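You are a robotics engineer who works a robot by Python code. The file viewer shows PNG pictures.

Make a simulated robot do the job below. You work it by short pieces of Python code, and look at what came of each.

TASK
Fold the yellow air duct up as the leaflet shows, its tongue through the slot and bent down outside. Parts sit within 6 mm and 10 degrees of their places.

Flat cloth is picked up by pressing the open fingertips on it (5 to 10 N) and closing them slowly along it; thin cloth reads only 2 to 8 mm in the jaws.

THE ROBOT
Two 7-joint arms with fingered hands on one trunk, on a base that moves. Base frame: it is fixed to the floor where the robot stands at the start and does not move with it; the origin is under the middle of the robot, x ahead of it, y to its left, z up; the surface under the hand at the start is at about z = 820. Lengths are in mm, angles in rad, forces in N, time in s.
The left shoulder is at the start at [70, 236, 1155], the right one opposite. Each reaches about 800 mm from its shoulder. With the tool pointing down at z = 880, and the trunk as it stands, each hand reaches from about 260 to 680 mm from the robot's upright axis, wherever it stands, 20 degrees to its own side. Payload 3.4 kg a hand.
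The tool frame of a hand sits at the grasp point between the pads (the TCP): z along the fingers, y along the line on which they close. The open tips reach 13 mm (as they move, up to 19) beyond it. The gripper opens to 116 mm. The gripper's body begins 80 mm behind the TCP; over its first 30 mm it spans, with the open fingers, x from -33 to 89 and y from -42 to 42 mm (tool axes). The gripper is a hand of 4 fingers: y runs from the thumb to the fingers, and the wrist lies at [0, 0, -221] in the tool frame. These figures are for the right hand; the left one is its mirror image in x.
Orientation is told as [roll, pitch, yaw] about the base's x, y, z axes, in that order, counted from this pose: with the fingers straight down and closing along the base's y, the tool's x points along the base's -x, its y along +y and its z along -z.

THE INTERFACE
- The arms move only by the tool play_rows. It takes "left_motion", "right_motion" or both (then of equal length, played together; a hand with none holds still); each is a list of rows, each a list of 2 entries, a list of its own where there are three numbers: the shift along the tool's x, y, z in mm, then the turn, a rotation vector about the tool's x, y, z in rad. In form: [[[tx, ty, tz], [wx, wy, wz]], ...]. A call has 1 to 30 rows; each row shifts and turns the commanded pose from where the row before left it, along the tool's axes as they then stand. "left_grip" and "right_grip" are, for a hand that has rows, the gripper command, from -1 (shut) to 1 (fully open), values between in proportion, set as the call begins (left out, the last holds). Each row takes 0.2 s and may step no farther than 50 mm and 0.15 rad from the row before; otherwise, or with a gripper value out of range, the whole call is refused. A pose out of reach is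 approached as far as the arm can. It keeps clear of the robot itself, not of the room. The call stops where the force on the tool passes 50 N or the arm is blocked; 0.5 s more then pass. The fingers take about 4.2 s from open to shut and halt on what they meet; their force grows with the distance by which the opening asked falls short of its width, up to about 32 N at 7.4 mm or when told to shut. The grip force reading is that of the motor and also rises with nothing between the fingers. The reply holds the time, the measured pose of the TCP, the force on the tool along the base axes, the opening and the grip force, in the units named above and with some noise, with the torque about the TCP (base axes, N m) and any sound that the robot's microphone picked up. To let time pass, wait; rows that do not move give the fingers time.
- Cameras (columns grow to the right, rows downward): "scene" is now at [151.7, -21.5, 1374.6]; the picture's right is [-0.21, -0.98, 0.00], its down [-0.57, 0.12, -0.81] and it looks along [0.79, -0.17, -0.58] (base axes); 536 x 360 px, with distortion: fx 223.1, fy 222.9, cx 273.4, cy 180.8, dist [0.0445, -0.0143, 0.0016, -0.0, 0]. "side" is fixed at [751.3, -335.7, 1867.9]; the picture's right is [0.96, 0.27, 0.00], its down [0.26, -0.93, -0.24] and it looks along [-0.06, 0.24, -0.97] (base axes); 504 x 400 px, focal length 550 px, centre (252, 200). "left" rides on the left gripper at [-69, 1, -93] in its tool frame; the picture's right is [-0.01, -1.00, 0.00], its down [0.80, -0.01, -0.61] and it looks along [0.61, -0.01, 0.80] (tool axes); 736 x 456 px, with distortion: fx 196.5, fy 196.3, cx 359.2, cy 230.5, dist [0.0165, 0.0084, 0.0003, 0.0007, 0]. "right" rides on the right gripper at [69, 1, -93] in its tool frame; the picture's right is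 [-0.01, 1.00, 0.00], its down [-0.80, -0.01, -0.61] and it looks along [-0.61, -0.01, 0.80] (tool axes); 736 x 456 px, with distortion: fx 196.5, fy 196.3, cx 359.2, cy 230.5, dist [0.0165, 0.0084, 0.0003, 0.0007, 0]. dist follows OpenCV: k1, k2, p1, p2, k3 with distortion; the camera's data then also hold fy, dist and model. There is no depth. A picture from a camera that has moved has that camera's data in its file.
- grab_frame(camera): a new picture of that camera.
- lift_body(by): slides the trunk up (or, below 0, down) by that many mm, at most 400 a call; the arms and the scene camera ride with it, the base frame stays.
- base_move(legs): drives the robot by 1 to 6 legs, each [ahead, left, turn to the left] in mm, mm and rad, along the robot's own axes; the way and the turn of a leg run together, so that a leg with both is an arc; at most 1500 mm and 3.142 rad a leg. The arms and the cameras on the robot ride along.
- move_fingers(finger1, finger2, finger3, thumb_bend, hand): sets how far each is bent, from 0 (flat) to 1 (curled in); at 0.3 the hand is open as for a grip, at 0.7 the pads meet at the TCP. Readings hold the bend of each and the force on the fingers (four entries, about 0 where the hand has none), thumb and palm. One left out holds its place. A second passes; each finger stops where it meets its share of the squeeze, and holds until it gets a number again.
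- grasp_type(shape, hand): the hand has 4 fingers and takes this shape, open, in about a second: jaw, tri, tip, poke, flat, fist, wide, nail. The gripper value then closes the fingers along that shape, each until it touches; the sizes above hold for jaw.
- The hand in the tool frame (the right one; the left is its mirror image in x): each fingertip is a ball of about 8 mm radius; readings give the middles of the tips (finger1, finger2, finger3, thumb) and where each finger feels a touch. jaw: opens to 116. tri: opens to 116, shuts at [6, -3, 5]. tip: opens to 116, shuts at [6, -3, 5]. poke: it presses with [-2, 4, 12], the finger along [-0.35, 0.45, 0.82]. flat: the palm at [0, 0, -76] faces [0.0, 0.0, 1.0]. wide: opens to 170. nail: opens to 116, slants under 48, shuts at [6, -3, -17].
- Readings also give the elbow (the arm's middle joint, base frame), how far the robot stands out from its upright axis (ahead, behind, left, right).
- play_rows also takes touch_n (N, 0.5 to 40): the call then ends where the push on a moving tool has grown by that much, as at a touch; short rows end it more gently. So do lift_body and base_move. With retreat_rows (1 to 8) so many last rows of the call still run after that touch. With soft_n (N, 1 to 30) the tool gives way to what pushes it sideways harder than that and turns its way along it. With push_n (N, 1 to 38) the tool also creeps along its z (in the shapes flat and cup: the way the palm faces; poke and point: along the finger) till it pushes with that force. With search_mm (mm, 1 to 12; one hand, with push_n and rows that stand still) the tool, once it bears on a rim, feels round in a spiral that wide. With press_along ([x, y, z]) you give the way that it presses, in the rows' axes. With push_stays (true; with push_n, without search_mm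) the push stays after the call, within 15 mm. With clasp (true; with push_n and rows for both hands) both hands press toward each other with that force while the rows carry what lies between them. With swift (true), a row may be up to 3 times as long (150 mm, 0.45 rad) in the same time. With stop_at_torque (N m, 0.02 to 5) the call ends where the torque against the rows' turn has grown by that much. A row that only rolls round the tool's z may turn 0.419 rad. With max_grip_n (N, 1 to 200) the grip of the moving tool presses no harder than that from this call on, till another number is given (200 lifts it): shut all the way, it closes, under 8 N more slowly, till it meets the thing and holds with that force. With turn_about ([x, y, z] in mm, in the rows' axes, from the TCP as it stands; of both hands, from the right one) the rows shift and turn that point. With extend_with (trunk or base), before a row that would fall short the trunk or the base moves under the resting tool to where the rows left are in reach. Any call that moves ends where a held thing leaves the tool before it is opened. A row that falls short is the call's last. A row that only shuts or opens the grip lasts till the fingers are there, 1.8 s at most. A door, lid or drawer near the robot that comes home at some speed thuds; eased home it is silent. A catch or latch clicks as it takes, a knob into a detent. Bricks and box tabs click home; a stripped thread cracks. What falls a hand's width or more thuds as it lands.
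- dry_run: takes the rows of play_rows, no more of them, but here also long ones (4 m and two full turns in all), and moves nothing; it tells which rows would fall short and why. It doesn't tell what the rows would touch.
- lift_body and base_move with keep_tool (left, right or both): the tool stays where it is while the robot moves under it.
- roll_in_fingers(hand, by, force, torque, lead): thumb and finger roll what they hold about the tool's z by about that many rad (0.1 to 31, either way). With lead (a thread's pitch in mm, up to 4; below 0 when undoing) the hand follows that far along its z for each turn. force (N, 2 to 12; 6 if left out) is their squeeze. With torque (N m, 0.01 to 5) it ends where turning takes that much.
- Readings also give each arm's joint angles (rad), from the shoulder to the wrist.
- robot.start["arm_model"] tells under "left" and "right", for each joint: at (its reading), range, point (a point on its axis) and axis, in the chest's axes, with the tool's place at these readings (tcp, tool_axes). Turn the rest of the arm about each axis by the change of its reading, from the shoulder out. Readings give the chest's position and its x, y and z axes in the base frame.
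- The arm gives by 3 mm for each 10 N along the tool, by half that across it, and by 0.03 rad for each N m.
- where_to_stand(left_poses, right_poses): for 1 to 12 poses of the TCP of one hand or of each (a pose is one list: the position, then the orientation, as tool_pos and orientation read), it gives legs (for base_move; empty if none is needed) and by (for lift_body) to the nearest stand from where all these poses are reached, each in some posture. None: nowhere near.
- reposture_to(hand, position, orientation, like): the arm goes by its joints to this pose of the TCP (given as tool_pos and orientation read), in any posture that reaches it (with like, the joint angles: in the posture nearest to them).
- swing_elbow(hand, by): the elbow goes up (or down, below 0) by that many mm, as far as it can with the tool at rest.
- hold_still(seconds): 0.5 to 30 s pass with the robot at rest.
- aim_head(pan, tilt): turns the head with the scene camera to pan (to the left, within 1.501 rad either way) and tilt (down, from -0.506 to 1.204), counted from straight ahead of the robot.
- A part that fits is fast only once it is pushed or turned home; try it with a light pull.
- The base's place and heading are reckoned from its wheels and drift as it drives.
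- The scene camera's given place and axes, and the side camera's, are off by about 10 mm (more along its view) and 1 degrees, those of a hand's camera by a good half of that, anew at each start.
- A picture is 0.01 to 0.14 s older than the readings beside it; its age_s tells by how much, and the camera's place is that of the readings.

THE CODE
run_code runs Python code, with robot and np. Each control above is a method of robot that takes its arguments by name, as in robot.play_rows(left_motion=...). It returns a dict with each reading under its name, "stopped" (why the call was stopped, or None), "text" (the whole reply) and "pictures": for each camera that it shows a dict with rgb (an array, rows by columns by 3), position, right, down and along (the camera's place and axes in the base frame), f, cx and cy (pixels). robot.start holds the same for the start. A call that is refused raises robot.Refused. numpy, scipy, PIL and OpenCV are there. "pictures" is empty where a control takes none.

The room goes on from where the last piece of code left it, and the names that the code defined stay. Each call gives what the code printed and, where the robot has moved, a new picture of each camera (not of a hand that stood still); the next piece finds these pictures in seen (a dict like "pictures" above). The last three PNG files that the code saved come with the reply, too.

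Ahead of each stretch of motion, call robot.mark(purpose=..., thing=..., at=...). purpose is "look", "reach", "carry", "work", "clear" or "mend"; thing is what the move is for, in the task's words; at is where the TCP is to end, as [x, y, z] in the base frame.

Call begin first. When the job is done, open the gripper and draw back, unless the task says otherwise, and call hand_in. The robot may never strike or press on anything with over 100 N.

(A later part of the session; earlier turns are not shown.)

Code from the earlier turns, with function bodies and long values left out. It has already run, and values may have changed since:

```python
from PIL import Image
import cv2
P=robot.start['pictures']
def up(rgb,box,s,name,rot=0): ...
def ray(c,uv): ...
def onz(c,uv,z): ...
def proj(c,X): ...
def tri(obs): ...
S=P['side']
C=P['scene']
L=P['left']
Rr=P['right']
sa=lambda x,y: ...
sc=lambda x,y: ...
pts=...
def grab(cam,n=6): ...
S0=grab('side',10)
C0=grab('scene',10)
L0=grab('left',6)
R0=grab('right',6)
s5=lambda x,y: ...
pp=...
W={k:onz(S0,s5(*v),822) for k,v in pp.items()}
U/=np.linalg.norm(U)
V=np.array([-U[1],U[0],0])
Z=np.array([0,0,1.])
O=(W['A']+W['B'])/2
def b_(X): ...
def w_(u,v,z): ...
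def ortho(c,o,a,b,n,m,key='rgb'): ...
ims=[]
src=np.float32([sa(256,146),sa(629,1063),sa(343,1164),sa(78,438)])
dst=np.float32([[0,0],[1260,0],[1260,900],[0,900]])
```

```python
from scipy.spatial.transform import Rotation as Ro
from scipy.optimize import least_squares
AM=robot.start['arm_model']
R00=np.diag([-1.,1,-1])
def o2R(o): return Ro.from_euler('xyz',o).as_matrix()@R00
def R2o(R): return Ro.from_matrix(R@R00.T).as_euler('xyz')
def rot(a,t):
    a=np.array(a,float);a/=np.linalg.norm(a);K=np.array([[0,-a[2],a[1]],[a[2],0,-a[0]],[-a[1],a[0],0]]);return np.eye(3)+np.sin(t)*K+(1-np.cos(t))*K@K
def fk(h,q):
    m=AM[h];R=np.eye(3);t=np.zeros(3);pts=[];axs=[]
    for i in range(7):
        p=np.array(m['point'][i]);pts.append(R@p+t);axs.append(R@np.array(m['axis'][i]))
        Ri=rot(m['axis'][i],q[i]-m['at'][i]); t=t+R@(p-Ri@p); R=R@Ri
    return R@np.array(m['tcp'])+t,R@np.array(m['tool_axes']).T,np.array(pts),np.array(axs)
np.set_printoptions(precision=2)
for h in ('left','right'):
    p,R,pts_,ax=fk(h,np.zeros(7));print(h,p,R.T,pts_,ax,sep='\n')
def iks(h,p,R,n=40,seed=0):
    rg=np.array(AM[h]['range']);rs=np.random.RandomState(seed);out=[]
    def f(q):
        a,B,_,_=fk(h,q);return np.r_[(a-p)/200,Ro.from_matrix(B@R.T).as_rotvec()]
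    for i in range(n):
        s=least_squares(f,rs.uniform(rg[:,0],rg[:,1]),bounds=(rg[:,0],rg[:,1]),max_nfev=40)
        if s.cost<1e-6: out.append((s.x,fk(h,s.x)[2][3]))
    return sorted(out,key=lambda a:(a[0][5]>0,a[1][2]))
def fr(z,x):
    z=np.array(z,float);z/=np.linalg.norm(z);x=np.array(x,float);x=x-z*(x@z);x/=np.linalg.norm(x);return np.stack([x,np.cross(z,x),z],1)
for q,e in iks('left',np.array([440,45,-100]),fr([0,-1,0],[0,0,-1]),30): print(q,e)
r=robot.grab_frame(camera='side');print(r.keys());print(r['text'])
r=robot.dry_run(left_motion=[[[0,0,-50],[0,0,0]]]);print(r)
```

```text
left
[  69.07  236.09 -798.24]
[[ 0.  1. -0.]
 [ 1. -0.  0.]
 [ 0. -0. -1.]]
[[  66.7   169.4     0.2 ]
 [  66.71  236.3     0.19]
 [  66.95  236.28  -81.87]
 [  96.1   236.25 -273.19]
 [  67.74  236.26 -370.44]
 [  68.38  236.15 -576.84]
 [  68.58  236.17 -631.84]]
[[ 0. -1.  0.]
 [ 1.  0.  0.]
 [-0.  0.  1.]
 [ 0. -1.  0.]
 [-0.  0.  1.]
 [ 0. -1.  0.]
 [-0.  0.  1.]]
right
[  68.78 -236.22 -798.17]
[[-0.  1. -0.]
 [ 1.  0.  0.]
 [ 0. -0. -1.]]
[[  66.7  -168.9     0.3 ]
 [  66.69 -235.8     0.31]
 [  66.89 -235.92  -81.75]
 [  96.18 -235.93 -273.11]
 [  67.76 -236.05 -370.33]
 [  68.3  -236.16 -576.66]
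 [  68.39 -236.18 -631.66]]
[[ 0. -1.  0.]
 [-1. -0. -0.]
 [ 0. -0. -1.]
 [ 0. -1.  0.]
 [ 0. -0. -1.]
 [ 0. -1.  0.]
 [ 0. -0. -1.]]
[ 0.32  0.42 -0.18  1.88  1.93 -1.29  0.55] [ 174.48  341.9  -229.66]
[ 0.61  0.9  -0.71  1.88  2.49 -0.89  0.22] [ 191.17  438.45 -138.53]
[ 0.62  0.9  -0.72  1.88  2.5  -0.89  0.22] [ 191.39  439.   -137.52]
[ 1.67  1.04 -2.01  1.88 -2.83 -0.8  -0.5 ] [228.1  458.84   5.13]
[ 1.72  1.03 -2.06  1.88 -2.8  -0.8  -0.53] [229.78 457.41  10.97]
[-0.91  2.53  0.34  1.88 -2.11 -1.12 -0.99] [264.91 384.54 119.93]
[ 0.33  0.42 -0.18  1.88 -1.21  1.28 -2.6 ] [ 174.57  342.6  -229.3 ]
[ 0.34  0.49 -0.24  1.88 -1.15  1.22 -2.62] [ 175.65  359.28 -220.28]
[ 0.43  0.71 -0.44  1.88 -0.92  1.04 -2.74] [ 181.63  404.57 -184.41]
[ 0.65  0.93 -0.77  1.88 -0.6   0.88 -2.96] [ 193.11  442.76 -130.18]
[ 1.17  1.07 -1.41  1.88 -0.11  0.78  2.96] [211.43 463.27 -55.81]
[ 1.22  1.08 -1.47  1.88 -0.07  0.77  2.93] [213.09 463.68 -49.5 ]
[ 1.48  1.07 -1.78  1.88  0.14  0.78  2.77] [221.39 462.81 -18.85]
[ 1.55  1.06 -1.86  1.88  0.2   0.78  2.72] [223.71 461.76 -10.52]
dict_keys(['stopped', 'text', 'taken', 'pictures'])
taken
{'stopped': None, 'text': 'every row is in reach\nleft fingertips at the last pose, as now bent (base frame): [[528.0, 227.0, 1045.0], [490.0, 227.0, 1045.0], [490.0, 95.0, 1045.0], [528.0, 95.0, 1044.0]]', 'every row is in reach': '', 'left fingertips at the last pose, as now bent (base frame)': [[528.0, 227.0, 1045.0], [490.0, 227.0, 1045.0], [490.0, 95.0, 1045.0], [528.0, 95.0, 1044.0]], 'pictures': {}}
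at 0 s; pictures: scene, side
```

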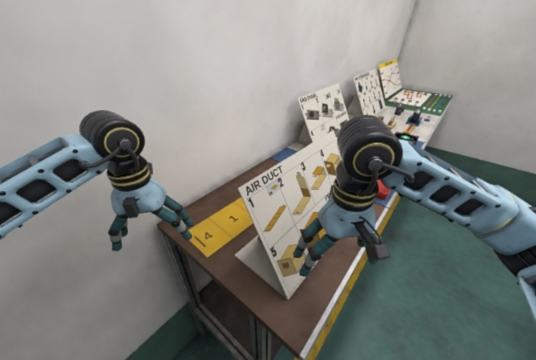

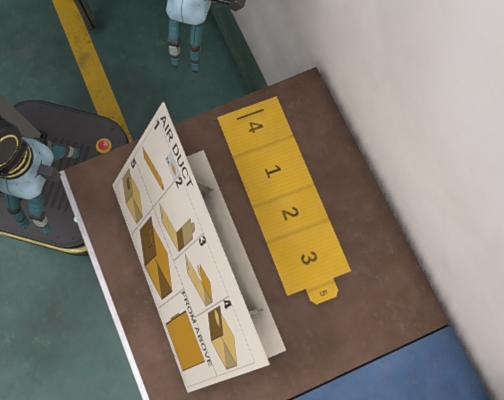

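```python
from scipy.spatial.transform import Slerp, RotationSpline
from scipy.interpolate import CubicSpline, PchipInterpolator
D=np.radians
last=dict(robot.start); LOG=[]
def pose(h,r=None):
    r=r or last; return np.array(r[h+'_tool_pos'],float),o2R(r[h+'_orientation'])
def rows_of(p0,R0,ps):
    out=[]
    for p,R in ps:
        out.append([(R0.T@(p-p0)).tolist(),Ro.from_matrix(R0.T@R).as_rotvec().tolist()]);p0,R0=p,R
    return out
def ease(n,a=.25):
    t=(np.arange(n)+.5)/n; v=np.minimum(1,np.minimum(t,1-t)/a); return np.cumsum(v)/v.sum()
def path(wps,n,ts=None):
    P_=np.array([w[0] for w in wps]);Rs=Ro.from_matrix([w[1] for w in wps])
    if ts is None:
        d=np.maximum(np.linalg.norm(np.diff(P_,axis=0),axis=1)/50,(Rs[:-1].inv()*Rs[1:]).magnitude()/.15)+1e-6
        ts=np.r_[0,np.cumsum(d)]/d.sum()
    s=np.clip(ease(n),0,ts[-1]); ps=PchipInterpolator(ts,P_)(s)
    Rm=(RotationSpline(ts,Rs)(s) if len(wps)>2 else Slerp(ts,Rs)(s)).as_matrix()
    return list(zip(ps,Rm))
def mx(rows): return max(np.linalg.norm(r[0]) for r in rows),max(np.linalg.norm(r[1]) for r in rows)
def show(r,hs=('left','right')):
    print('t',r.get('t'),'stopped',r['stopped'],'chest',r.get('chest position'))
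    known=set(robot.start.keys())
    for k in r:
        if k not in known: print('  *',k,r[k])
    for h in hs:
        for k in ('tool_pos','orientation','contact_force','torque','opening','finger_force','finger forces','fingertips','joint angles','elbow'): print('  ',h[0],k,r.get(h+'_'+k))
def did(r,hs=('left','right')):
    last.update(r);LOG.append(r);show(r,hs);return r
def play(**k):
    return did(robot.play_rows(**k),[h for h in ('left','right') if h+'_motion' in k])
az=D(22);hd=np.cos(az)*U+np.sin(az)*V
RLp=fr(hd-Z,-Z)
Pp=w_(135,0,830)-RLp@np.array([19,0,5.])
p0,Rl0=pose('left')
psL=path([(p0,Rl0),(Pp+35*Z,RLp)],12);rowsL=rows_of(p0,Rl0,psL);print(mx(rowsL),Pp)
print(robot.dry_run(left_motion=rowsL+rows_of(*psL[-1],[(Pp-8*Z,RLp),(Pp-8*Z-130*U,RLp)]))['text'])
for p,R in psL: print(b_(p),b_(p-221*R[:,2]),np.linalg.norm(p-221*R[:,2]-[527,-30,1090]))
```

```text
(np.float64(31.573270160470482), np.float64(0.10580618557859225)) [706.09  -7.22 846.97]
every row is in reach
left fingertips at the last pose, as now bent (base frame): [[677.0, 144.0, 849.0], [654.0, 158.0, 822.0], [585.0, 46.0, 822.0], [608.0, 32.0, 849.0]]
[-103.46  -52.82  997.13] [-106.04  -54.81 1218.1 ] 229.38240315879398
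[-89.45 -49.62 990.61] [ -99.87  -57.4  1211.23] 220.06144115332427
[-66.08 -44.29 979.75] [ -89.9   -61.17 1198.81] 204.547063829598
[-38.05 -37.89 966.71] [ -78.31  -64.7  1182.35] 186.09939085178004
[-10.01 -31.49 953.67] [ -66.97  -67.03 1164.23] 168.1646017191861
[ 18.02 -25.09 940.64] [ -55.69  -68.06 1144.5 ] 151.3505837066125
[ 46.06 -18.69 927.6 ] [ -44.29  -67.71 1123.24] 136.6587373607269
[ 74.09 -12.29 914.56] [ -32.57  -65.93 1100.54] 125.59001882334539
[102.13  -5.89 901.53] [ -20.35  -62.64 1076.51] 120.04508165887935
[125.49  -0.56 890.66] [  -9.67  -58.73 1055.56] 120.91275295607294
[139.51   2.64 884.14] [  -2.99  -55.87 1042.61] 124.07862068344278
[144.18   3.71 881.97] [  -0.71  -54.83 1038.24] 125.57648016346468
at 0 s; pictures: scene, side
```

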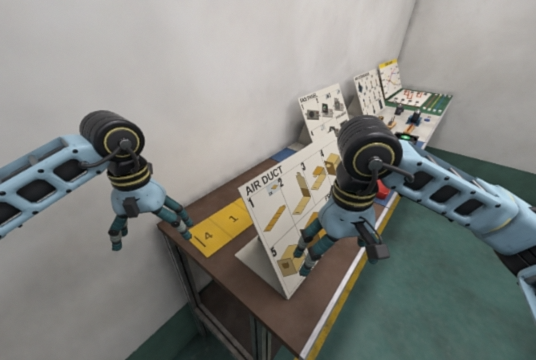

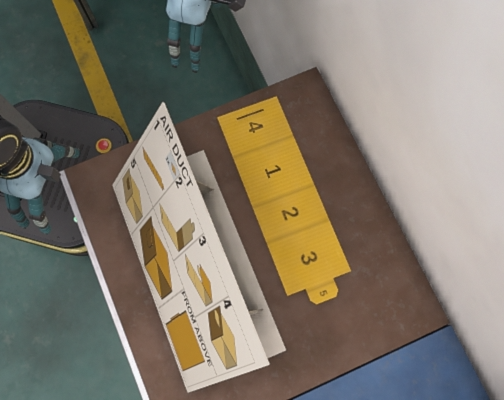

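```python
robot.mark(purpose='reach',thing='yellow air duct blank, panel 1',at=Pp.tolist())
r=play(left_motion=rowsL,left_grip=-0.4)
cmdL=psL[-1]
L1=grab('left',5);S1=grab('side',5);C1=grab('scene',5);r1=r
```

```text
t 3.7 stopped None chest [3.4, -1.9, 1156.7]
  * left joints allow a turn about the tool's z of [1.745, -4.712]
   l tool_pos [704.1, -7.9, 881.2]
   l orientation [0.003, -0.787, -0.556]
   l contact_force [0.3, 0.3, -0.4]
   l torque [0.03, 0.03, 0.04]
   l opening 35.0
   l finger_force 0.1
   l finger forces [0.1, 0.0, 0.0, 0.0, 0.0, 0.0]
   l fingertips [[-18.4, 24.6, 4.8], [19.8, 25.0, 5.6], [18.9, -25.5, 4.5], [-19.0, -24.8, 3.8]]
   l joint angles [1.244, 0.199, -1.386, 0.976, -2.128, 0.724, -1.255]
   l elbow [330.7, 264.4, 1073.8]
at 4 s; pictures: scene, left, side
```

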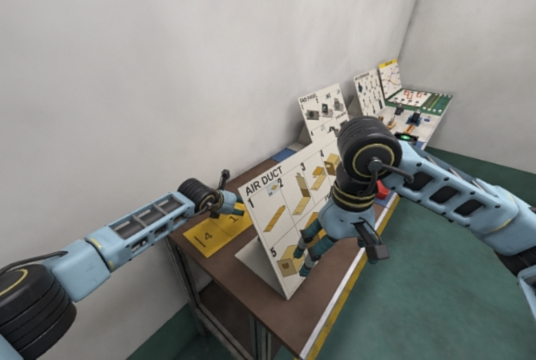

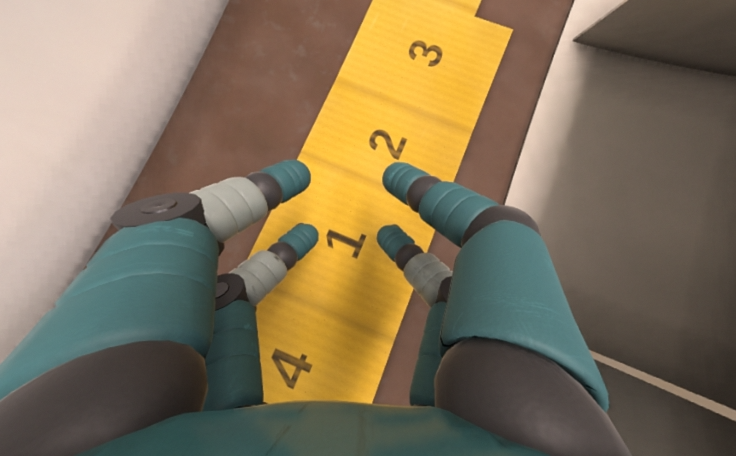

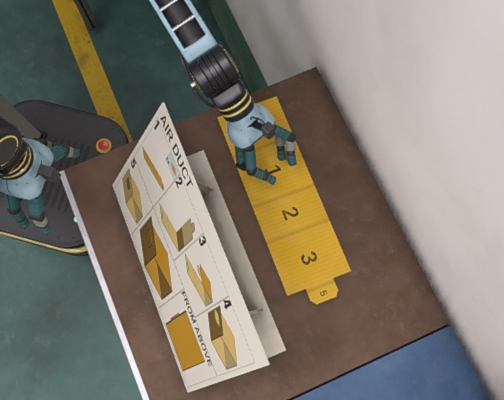

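```python
def grid(im,o,s,step=50,flipv=True):
    im=np.ascontiguousarray(im);H,Wd=im.shape[:2]
    for u in range(-1000,1000,step):
        x=int(round((u-o[0])/s))
        if 0<=x<Wd:
            for v in range(-1000,1000,step):
                y=int(round((o[1]-v)/s))
                if 0<=y<H: cv2.drawMarker(im,(x,y),(255,0,0),0,7,1)
            cv2.putText(im,str(u),(x,12),0,.4,(255,255,255))
    return im
ims=[grid(ortho(c,w_(-40,90,822),.4*U,-.4*V,1200,450),(-40,90),.4) for c in (S0,L1,L0)]
Image.fromarray(np.vstack(ims)).save('a.png')
up(L1['rgb'],(200,0,560,420),3,'b.png')
up(S1['rgb'],(180,40,340,200),6,'c.png')
pl,Rl=pose('left');tips=pl+np.array(last['left_fingertips'])@Rl.T
print((proj(S1,tips)+.5-[180,40])*6,(proj(L1,tips)+.5-[200,0])*3)
```

```text
[[661.54 692.21]
 [599.99 661.97]
 [485.06 762.43]
 [545.87 793.69]] [[345.55 597.17]
 [365.68 746.15]
 [590.02 748.64]
 [612.85 599.76]]
at 4 s; pictures: a.png, b.png, c.png
```

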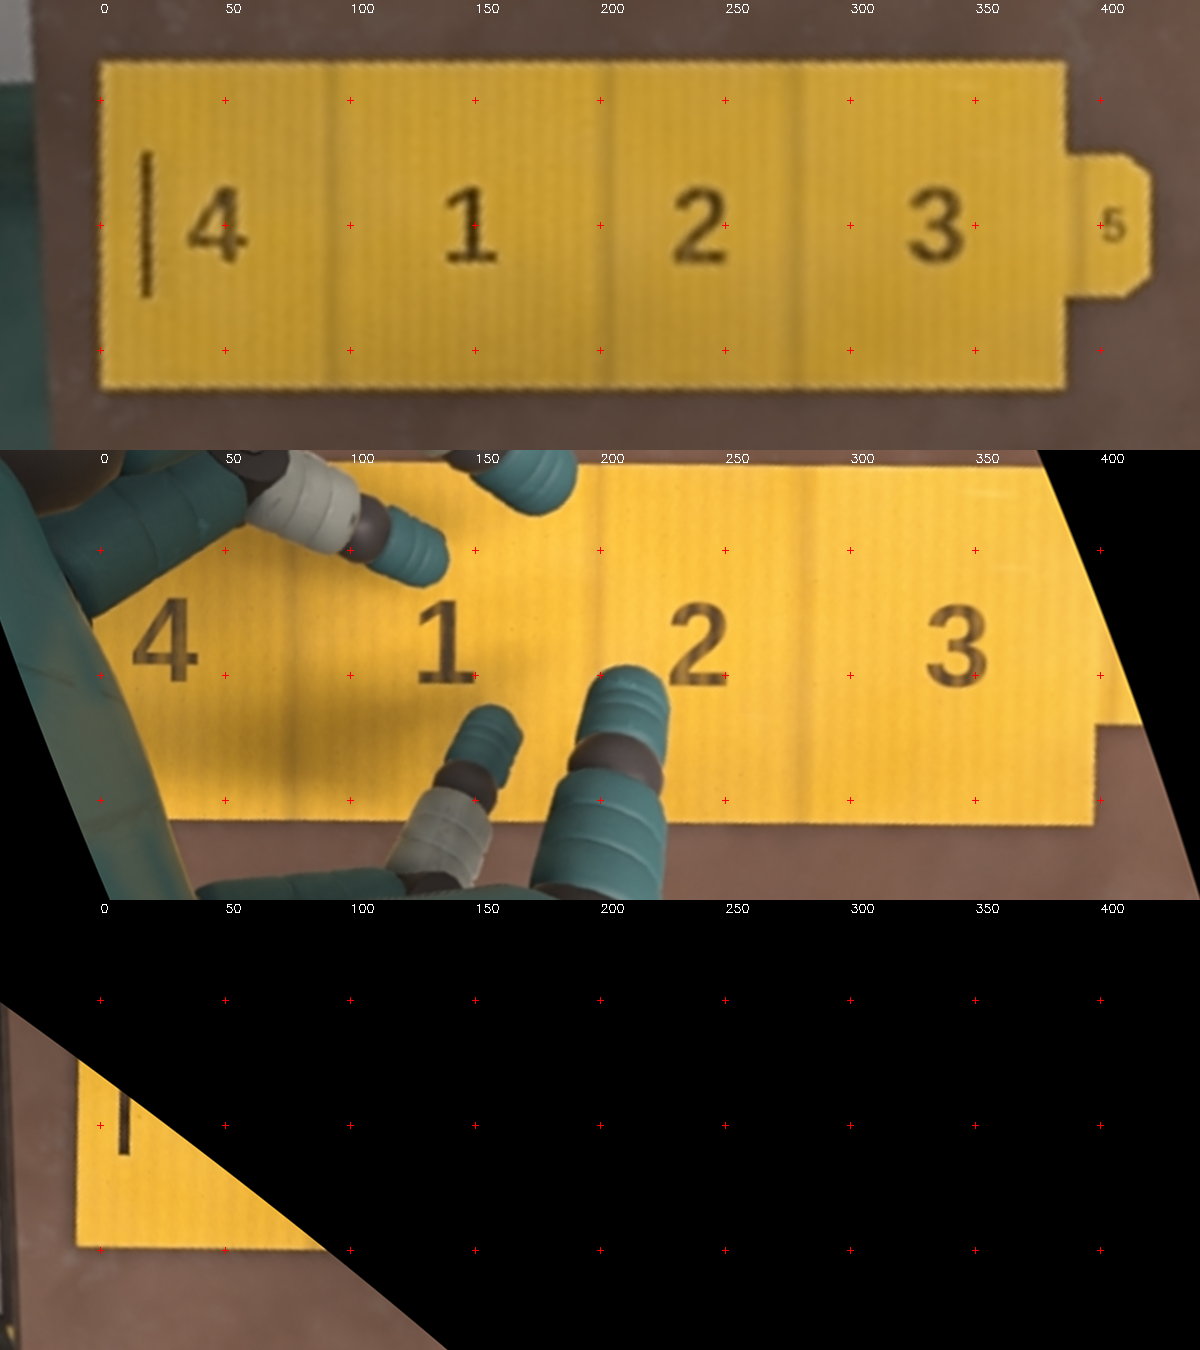

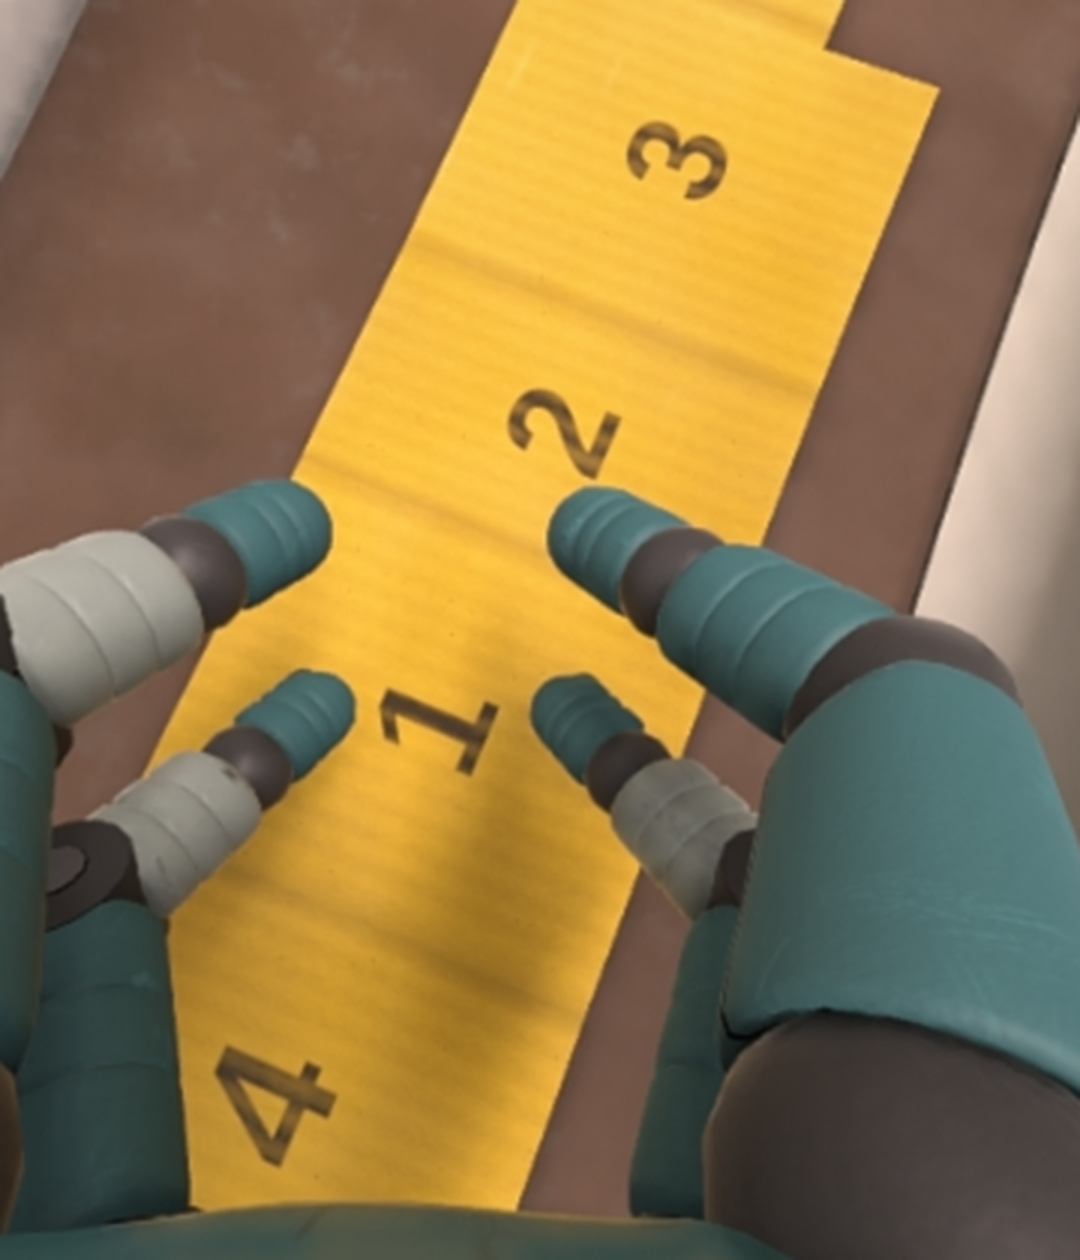

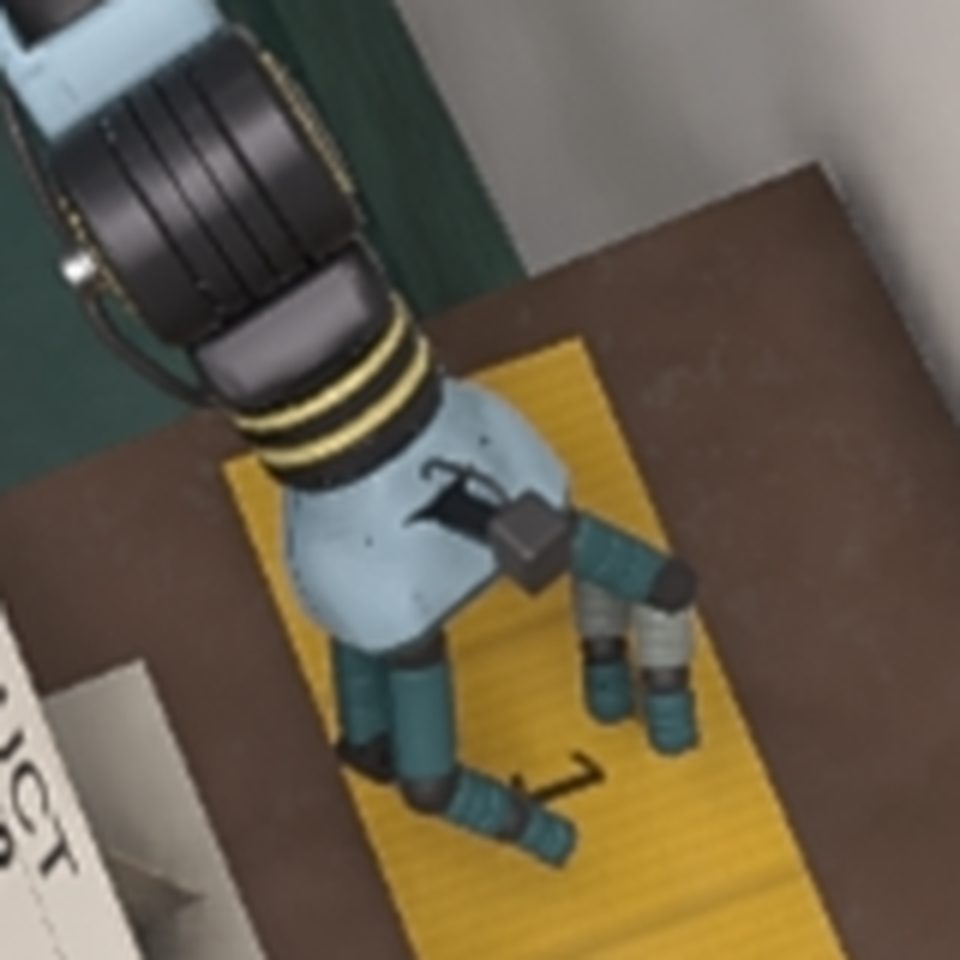

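```python
def cum(p,R,steps): 
    out=[]
    for s in steps: p=p+s; out.append((p,R))
    return out
ps=cum(*cmdL,[-Z*d for d in [5,5,5,5,3,2]+[1.3]*14])
r=play(left_motion=rows_of(*cmdL,ps),touch_n=2)
print(r['text'])
pl,Rl=pose('left');tips=pl+np.array(last['left_fingertips'])@Rl.T;print([b_(t) for t in tips])
L2=grab('left',5);S2=grab('side',5);r2=r
```

```text
t 7.2 stopped stopped in row 15 (left hand): the force on the tool changed by as much as was asked; the commanded pose now lies on the row's line, as far along as the tool got chest [3.3, -1.9, 1156.7]
  * left_touch [None, None, [22.9, -28.0, 14.3], None]
  * left joints allow a turn about the tool's z of [1.745, -4.712]
  * stopped in row 15 (left hand) the force on the tool changed by as much as was asked; the commanded pose now lies on the row's line, as far along as the tool got
   l tool_pos [705.5, -7.2, 849.4]
   l orientation [0.001, -0.786, -0.552]
   l contact_force [0.1, 0.0, 0.5]
   l torque [0.01, 0.01, 0.03]
   l opening 35.3
   l finger_force 0.1
   l finger forces [0.0, 0.1, 0.4, 0.0, 0.1, 0.0]
   l fingertips [[-18.4, 24.6, 4.8], [19.8, 25.0, 5.6], [18.9, -25.5, 4.5], [-19.0, -24.8, 3.8]]
   l joint angles [1.199, 0.166, -1.4, 0.899, -2.129, 0.654, -1.285]
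   l elbow [328.6, 252.4, 1061.1]
t: 7.2
left_tool_pos: [705.5, -7.2, 849.4]
left_orientation: [0.001, -0.786, -0.552]
left_contact_force: [0.1, 0.0, 0.5]
left_torque: [0.01, 0.01, 0.03]
left_opening: 35.3
left_finger_force: 0.1
left_shape: jaw
left_bend: [0.58, 0.58, 0.58, 0.58]
left_finger forces: [0.0, 0.1, 0.4, 0.0, 0.1, 0.0]
left_fingertips: [[-18.4, 24.6, 4.8], [19.8, 25.0, 5.6], [18.9, -25.5, 4.5], [-19.0, -24.8, 3.8]]
left_touch: [-, -, [22.9, -28.0, 14.3], -]
left_joint angles: [1.199, 0.166, -1.4, 0.899, -2.129, 0.654, -1.285]
left_elbow: [328.6, 252.4, 1061.1]
right_tool_pos: [367.6, -183.5, 1020.7]
right_orientation: [0.002, 0.002, 0.0]
right_contact_force: [0.2, 0.0, 0.6]
right_torque: [0.02, 0.02, 0.03]
right_opening: 115.9
right_finger_force: 0.1
right_shape: jaw
right_bend: [0.3, 0.3, 0.3, 0.3]
right_finger forces: [0.0, 0.0, 0.0, 0.0, 0.1, 0.1]
right_fingertips: [[18.3, 65.3, 5.7], [-18.5, 65.7, 4.8], [-18.8, -66.0, 4.4], [19.3, -66.7, 4.2]]
right_joint angles: [1.248, 0.892, -0.916, 2.204, -1.499, 2.009, 2.833]
right_elbow: [254.4, -434.2, 1112.1]
left joints allow a turn about the tool's z of: [1.745, -4.712]
trunk travel left (down, up): [-663.0, 277.0]
robot x, y, heading: [1.3, 3.3, -0.001]
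stands out: [745.0, 263.0, 324.0, 508.0]
chest position: [3.3, -1.9, 1156.7]
chest axes: [[1.0, 0.0, -0.003], [0.0, 1.0, 0.0007], [0.003, -0.0007, 1.0]]
head pan, tilt: [-0.215, 0.621]
stopped in row 15 (left hand): the force on the tool changed by as much as was asked; the commanded pose now lies on the row's line, as far along as the tool got
[array([149.78,  32.19, 859.04]), array([125.13,  22.66, 831.45]), array([143.95, -24.2 , 832.83]), array([168.06, -13.7 , 860.14])]
at 7 s; pictures: scene, left, side
```

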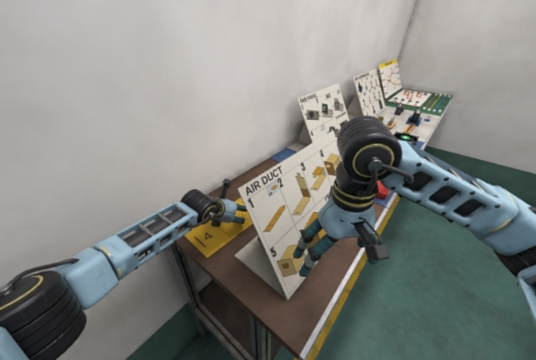

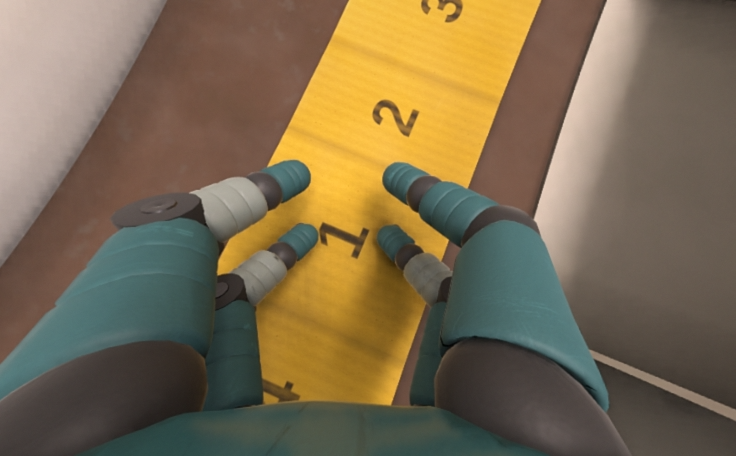

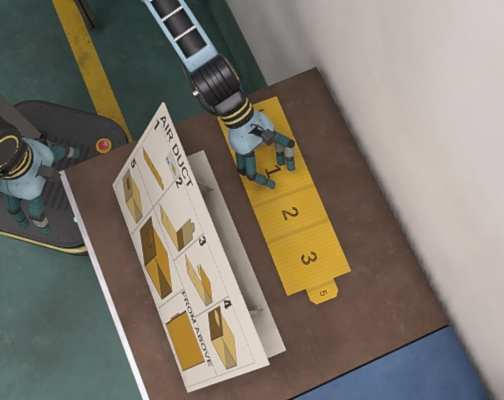

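```python
from scipy.ndimage import map_coordinates, gaussian_filter1d
def samp(img,xy): return np.stack([map_coordinates(img[...,k],[xy[...,1],xy[...,0]],order=1,mode='nearest') for k in range(3)],-1)
def outline(c,cen,rad,a0,a1,n=11,w=3):
    out=[]
    for a in np.radians(np.linspace(a0,a1,n)):
        d=np.array([np.cos(a),-np.sin(a)]);t=np.arange(rad-w,rad+w,.1)
        v=gaussian_filter1d(samp(c['rgbf'],np.array(cen)+t[:,None]*d),6,axis=0,order=1,mode='nearest')
        out.append(cen+t[np.argmax(np.linalg.norm(v,axis=1))]*d)
    return np.array(out)
def crops(items,name,half=32,s=5,cols=4):
    T=[]
    for c,cen,pts_ in items:
        x0,y0=int(cen[0])-half,int(cen[1])-half
        im=np.array(Image.fromarray(c['rgb']).crop((x0,y0,x0+2*half,y0+2*half)).resize((2*half*s,)*2,Image.BICUBIC))
        for p in pts_: cv2.circle(im,(int(round((p[0]+.5-x0)*s-.5)),int(round((p[1]+.5-y0)*s-.5))),2,(255,0,0),-1)
        cv2.putText(im,f'{x0},{y0}',(2,12),0,.4,(255,255,255));T.append(im)
    while len(T)%cols: T.append(np.zeros_like(T[0]))
    Image.fromarray(np.vstack([np.hstack(T[i:i+cols]) for i in range(0,len(T),cols)])).save(name)
OL={}
OL['L0']=[outline(L0,(206,175),19,-5,120,w=4),outline(L0,(235,237),15,-5,120),outline(L0,(460,239),14.5,60,185),outline(L0,(484,180),18,60,185,w=4)]
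OL['L1']=[outline(L1,(295,175.5),15.5,-40,100),outline(L1,(305.5,235),12,-25,110),outline(L1,(389.5,237),12,70,205),outline(L1,(397.5,177),15,80,215)]
OL['R0']=[outline(R0,(232,187),18,-5,120,w=4),outline(R0,(257,246),15,-5,120),outline(R0,(479,245),15,60,185),outline(R0,(508,186),19,60,185,w=4)]
crops([(globals()[k],o.mean(0),o) for k in OL for o in OL[k]],'a.png')
up(S0['rgb'],(150,0,230,80),10,'b.png');up(S0['rgb'],(0,160,80,240),10,'c.png')
a=Image.open('b.png');b=Image.open('c.png');Image.fromarray(np.hstack([np.array(a),np.array(b)])).save('b.png')
a=Image.fromarray(C0['rgb']).crop((100,190,200,290)).resize((800,800),Image.BICUBIC);b=Image.fromarray(C0['rgb']).crop((285,190,385,290)).resize((800,800),Image.BICUBIC);Image.fromarray(np.hstack([np.array(a),np.array(b)])).save('c.png')
for h,o,o2 in (('left',(150,0),(100,190)),('right',(-80,160),(185,190))):
    p,R=pose(h,robot.start);t=p+np.array(robot.start[h+'_fingertips'])@R.T
    print((proj(S0,t)+.5-o)*10,(proj(C0,t)+.5-o2)*8)
for c,r_,h in ((L0,robot.start,'left'),(L,robot.start,'left'),(L1,r1,'left'),(L2,r2,'left'),(R0,robot.start,'right')):
    p,R=pose(h,r_);print(R.T@(c['position']-p),(R.T@c['right']).round(4).tolist(),(R.T@c['along']).round(4).tolist())
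for i in range(4): 
    c=robot.grab_frame(camera='left')['pictures']['left'];print(c['position'],c['along'].tolist())
```

```text
[[667.64 -41.06]
 [466.8  -89.79]
 [249.08 546.34]
 [457.73 596.79]] [[160.46 401.53]
 [106.24 526.15]
 [677.34 427.9 ]
 [692.62 313.89]]
[[1321.01 -196.15]
 [1530.94 -144.09]
 [1247.65  614.19]
 [1020.08  555.68]] [[ 955.51  715.01]
 [ 902.03  563.54]
 [1426.46  464.07]
 [1521.91  602.38]]
[-69.7    0.13 -93.2 ] [-0.0083, -1.0, -0.0004] [0.6076, -0.0054, 0.7942]
[-69.7    0.13 -93.2 ] [-0.0083, -1.0, -0.0004] [0.6076, -0.0054, 0.7942]
[-71.15   0.36 -92.94] [-0.012, -0.9999, 0.0008] [0.608, -0.0067, 0.7939]
[-68.97  -0.82 -92.83] [-0.0085, -0.9999, -0.0006] [0.6074, -0.0056, 0.7943]
[ 68.     0.69 -94.4 ] [-0.0092, 1.0, 0.0024] [-0.6054, -0.0076, 0.7959]
[690.6   0.9 963.8] [0.1105, -0.0737, -0.9911]
[690.6   0.9 963.8] [0.1105, -0.0737, -0.9911]
[690.6   0.9 963.8] [0.1105, -0.0737, -0.9911]
[690.6   0.9 963.8] [0.1105, -0.0737, -0.9911]
at 7 s; pictures: a.png, b.png, c.png
```

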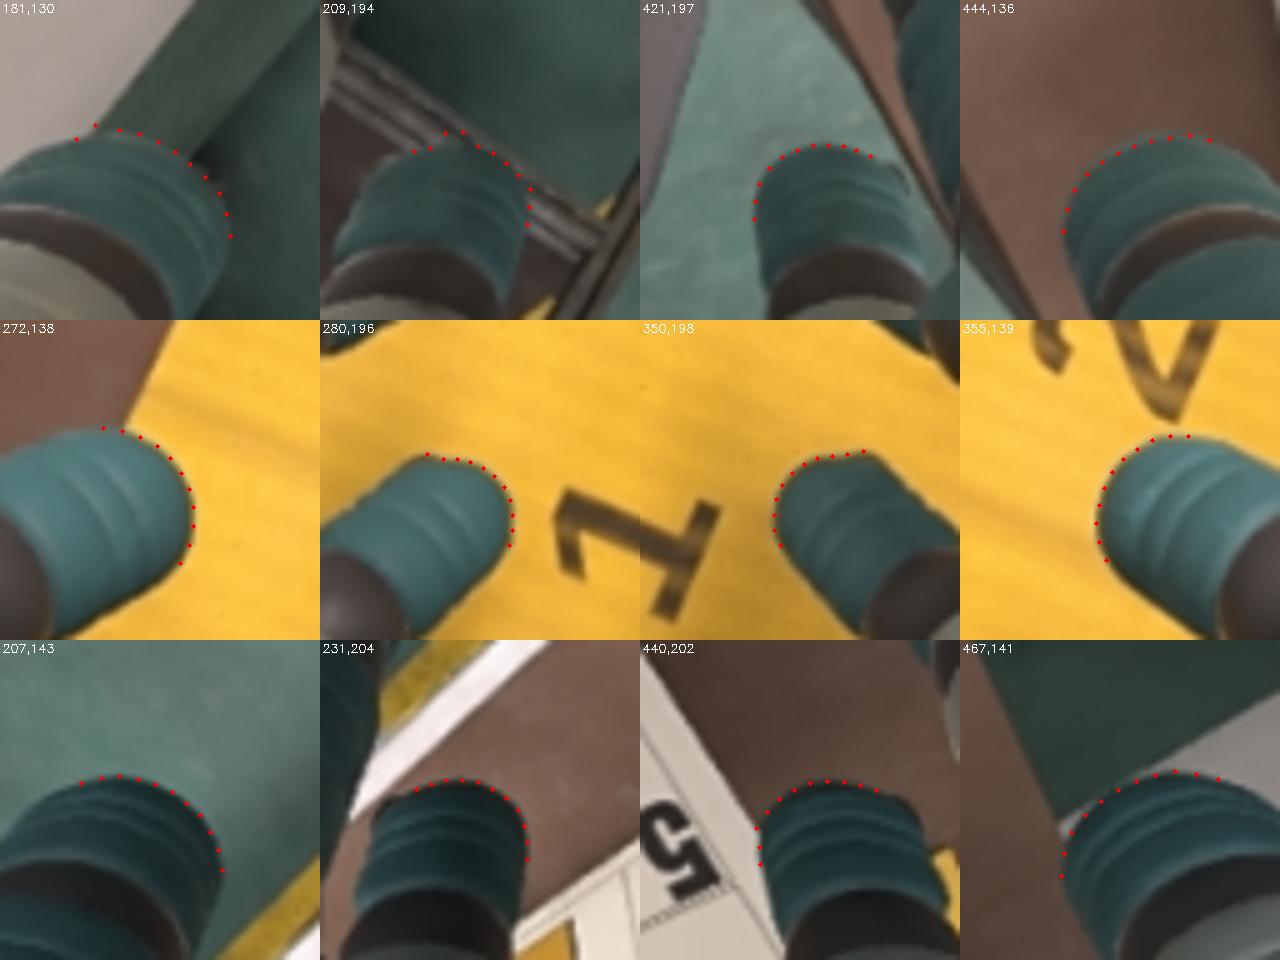

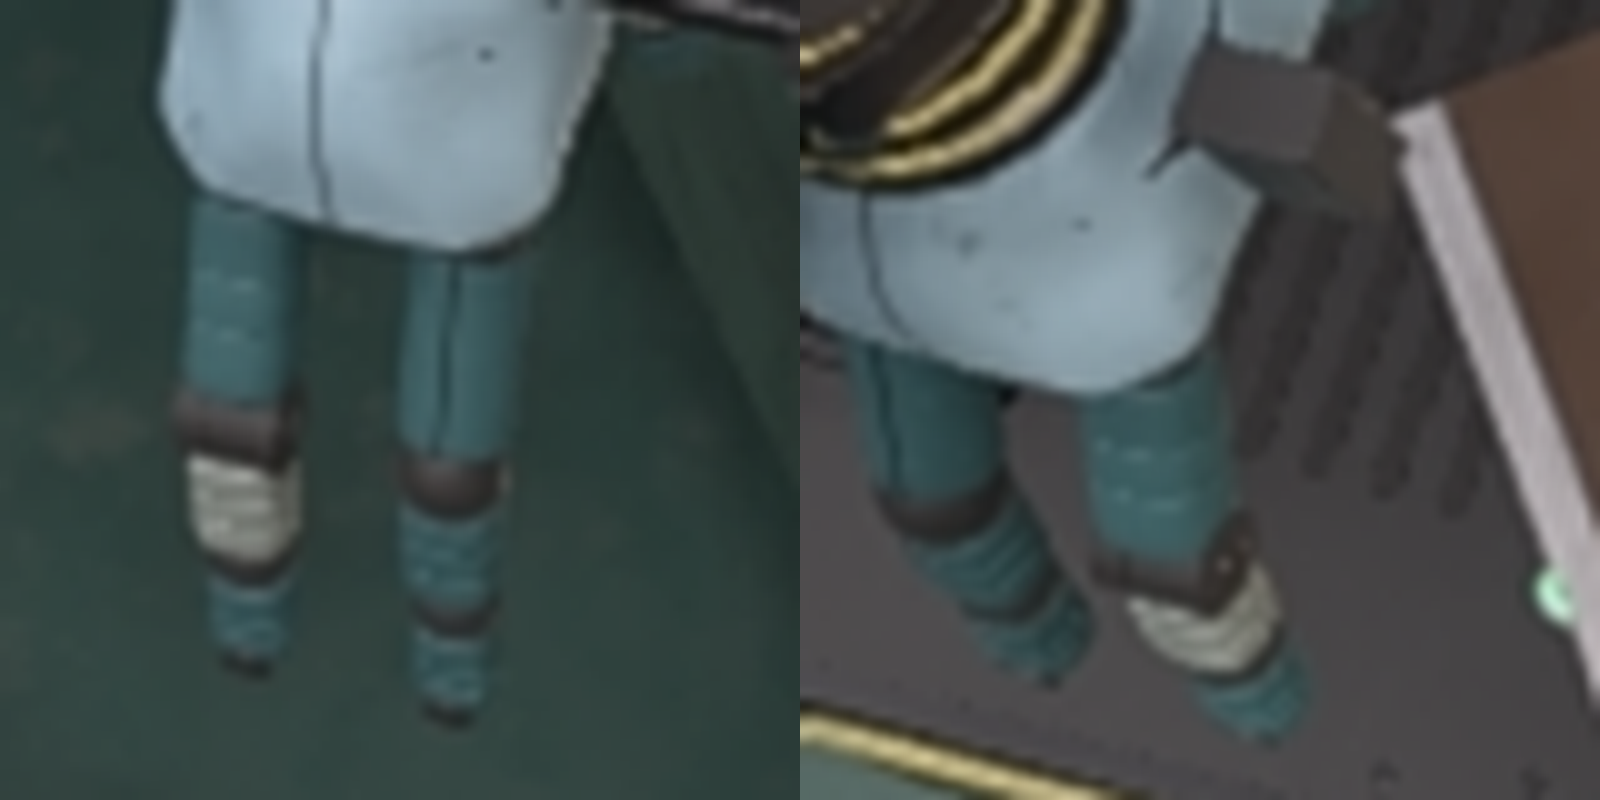

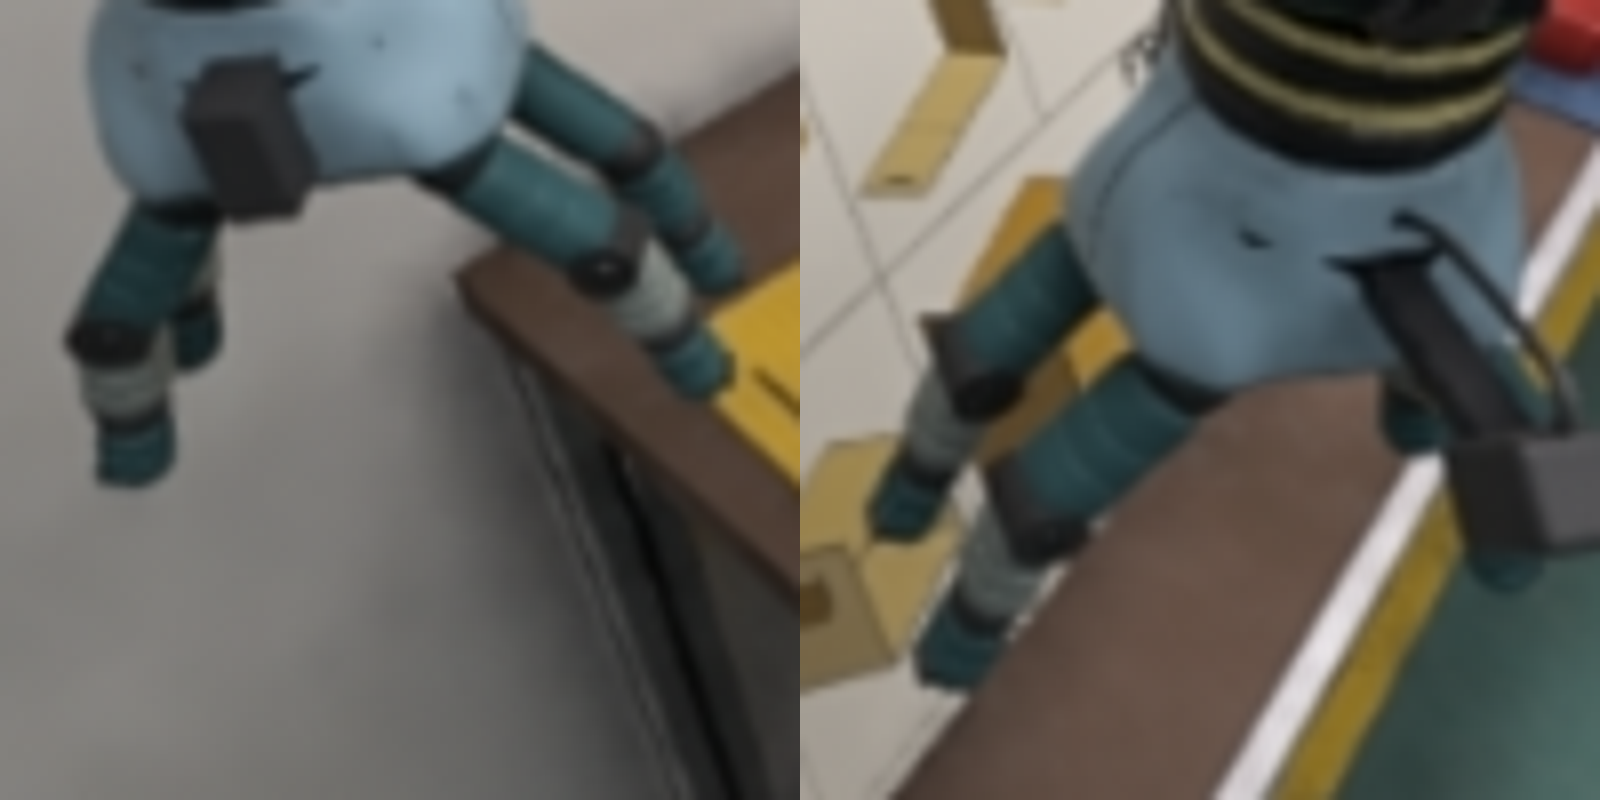

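```python
def corr(c,x):
    A=np.stack([c['right'],c['down'],c['along']],1);B=A@Ro.from_rotvec(x[3:6]).as_matrix()
    d=dict(c);d.update(position=c['position']+A@x[:3],right=B[:,0],down=B[:,1],along=B[:,2]);return d
def rays(c,uv):
    K=np.array([[c['f'],0,c['cx']],[0,c.get('fy',c['f']),c['cy']],[0,0,1.]])
    n=cv2.undistortPoints(np.array(uv,float).reshape(-1,1,2),K,np.array(c.get('dist',np.zeros(5)),float))[:,0]
    r=n[:,:1]*c['right']+n[:,1:]*c['down']+c['along'];return r/np.linalg.norm(r,axis=1)[:,None]
def nomcam(c,pos,right,along):
    A=fr(along,right);d=dict(c);d.update(position=np.array(pos,float),right=A[:,0],down=A[:,1],along=A[:,2]);return d
NC={'left':nomcam(L0,[-69.4,0.5,-93.1],[-.009,-1,-.0002],[.6075,-.0058,.7942]),'right':nomcam(R0,[69.2,0.6,-93.3],[-.0092,1,.0015],[-.6065,-.007,.795])}
def toolfromcam(c,h):
    n=NC[h];A=fr(c['along'],c['right']);R=A@np.stack([n['right'],n['down'],n['along']],1).T
    return c['position']-R@n['position'],R
def tipsT(h,y,z=5):
    s=-1 if h=='left' else 1
    return np.array([[19*s,y,z],[-19*s,y,z],[-19*s,-y,z],[19*s,-y,z]],float)
def ballres(h,x,ol,T,r=8):
    c=corr(NC[h],x);return np.concatenate([np.linalg.norm(np.cross(t-c['position'],rays(c,o)),axis=1)-r for o,t in zip(ol,T)])
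OL['L1'][1]=OL['L1'][1][:9];OL['L1'][2]=OL['L1'][2][2:];OL['L1'][0]=OL['L1'][0][:9];OL['L1'][3]=OL['L1'][3][2:]
sg=np.array([6,6,10,.011,.011,.011])
sL=least_squares(lambda x:np.r_[ballres('left',x,OL['L0'],tipsT('left',66),x[6])/.3,ballres('left',x,OL['L1'],tipsT('left',25.4),x[6])/.3,x[:6]/sg],np.r_[np.zeros(6),8],loss='soft_l1')
sR=least_squares(lambda x:np.r_[ballres('right',x,OL['R0'][::-1],tipsT('right',66),x[6])/.3,x[:6]/sg],np.r_[np.zeros(6),8],loss='soft_l1')
np.set_printoptions(precision=3)
print(sL.x,sL.fun.std(),sR.x,sR.fun.std())
ims=[grid(ortho(corr(c,sL.x),w_(-40,90,823),.4*U,-.4*V,1200,450),(-40,90),.4) for c in (L0,L1,L2)]
Image.fromarray(np.vstack(ims)).save('a.png')
```

```text
[ 5.594  3.79  13.493 -0.023  0.01  -0.011  7.933] 1.0447558985600838 [-5.858 13.733  6.966  0.053  0.029  0.079  8.067] 6.3025434297111405
at 7 s; pictures: a.png
```

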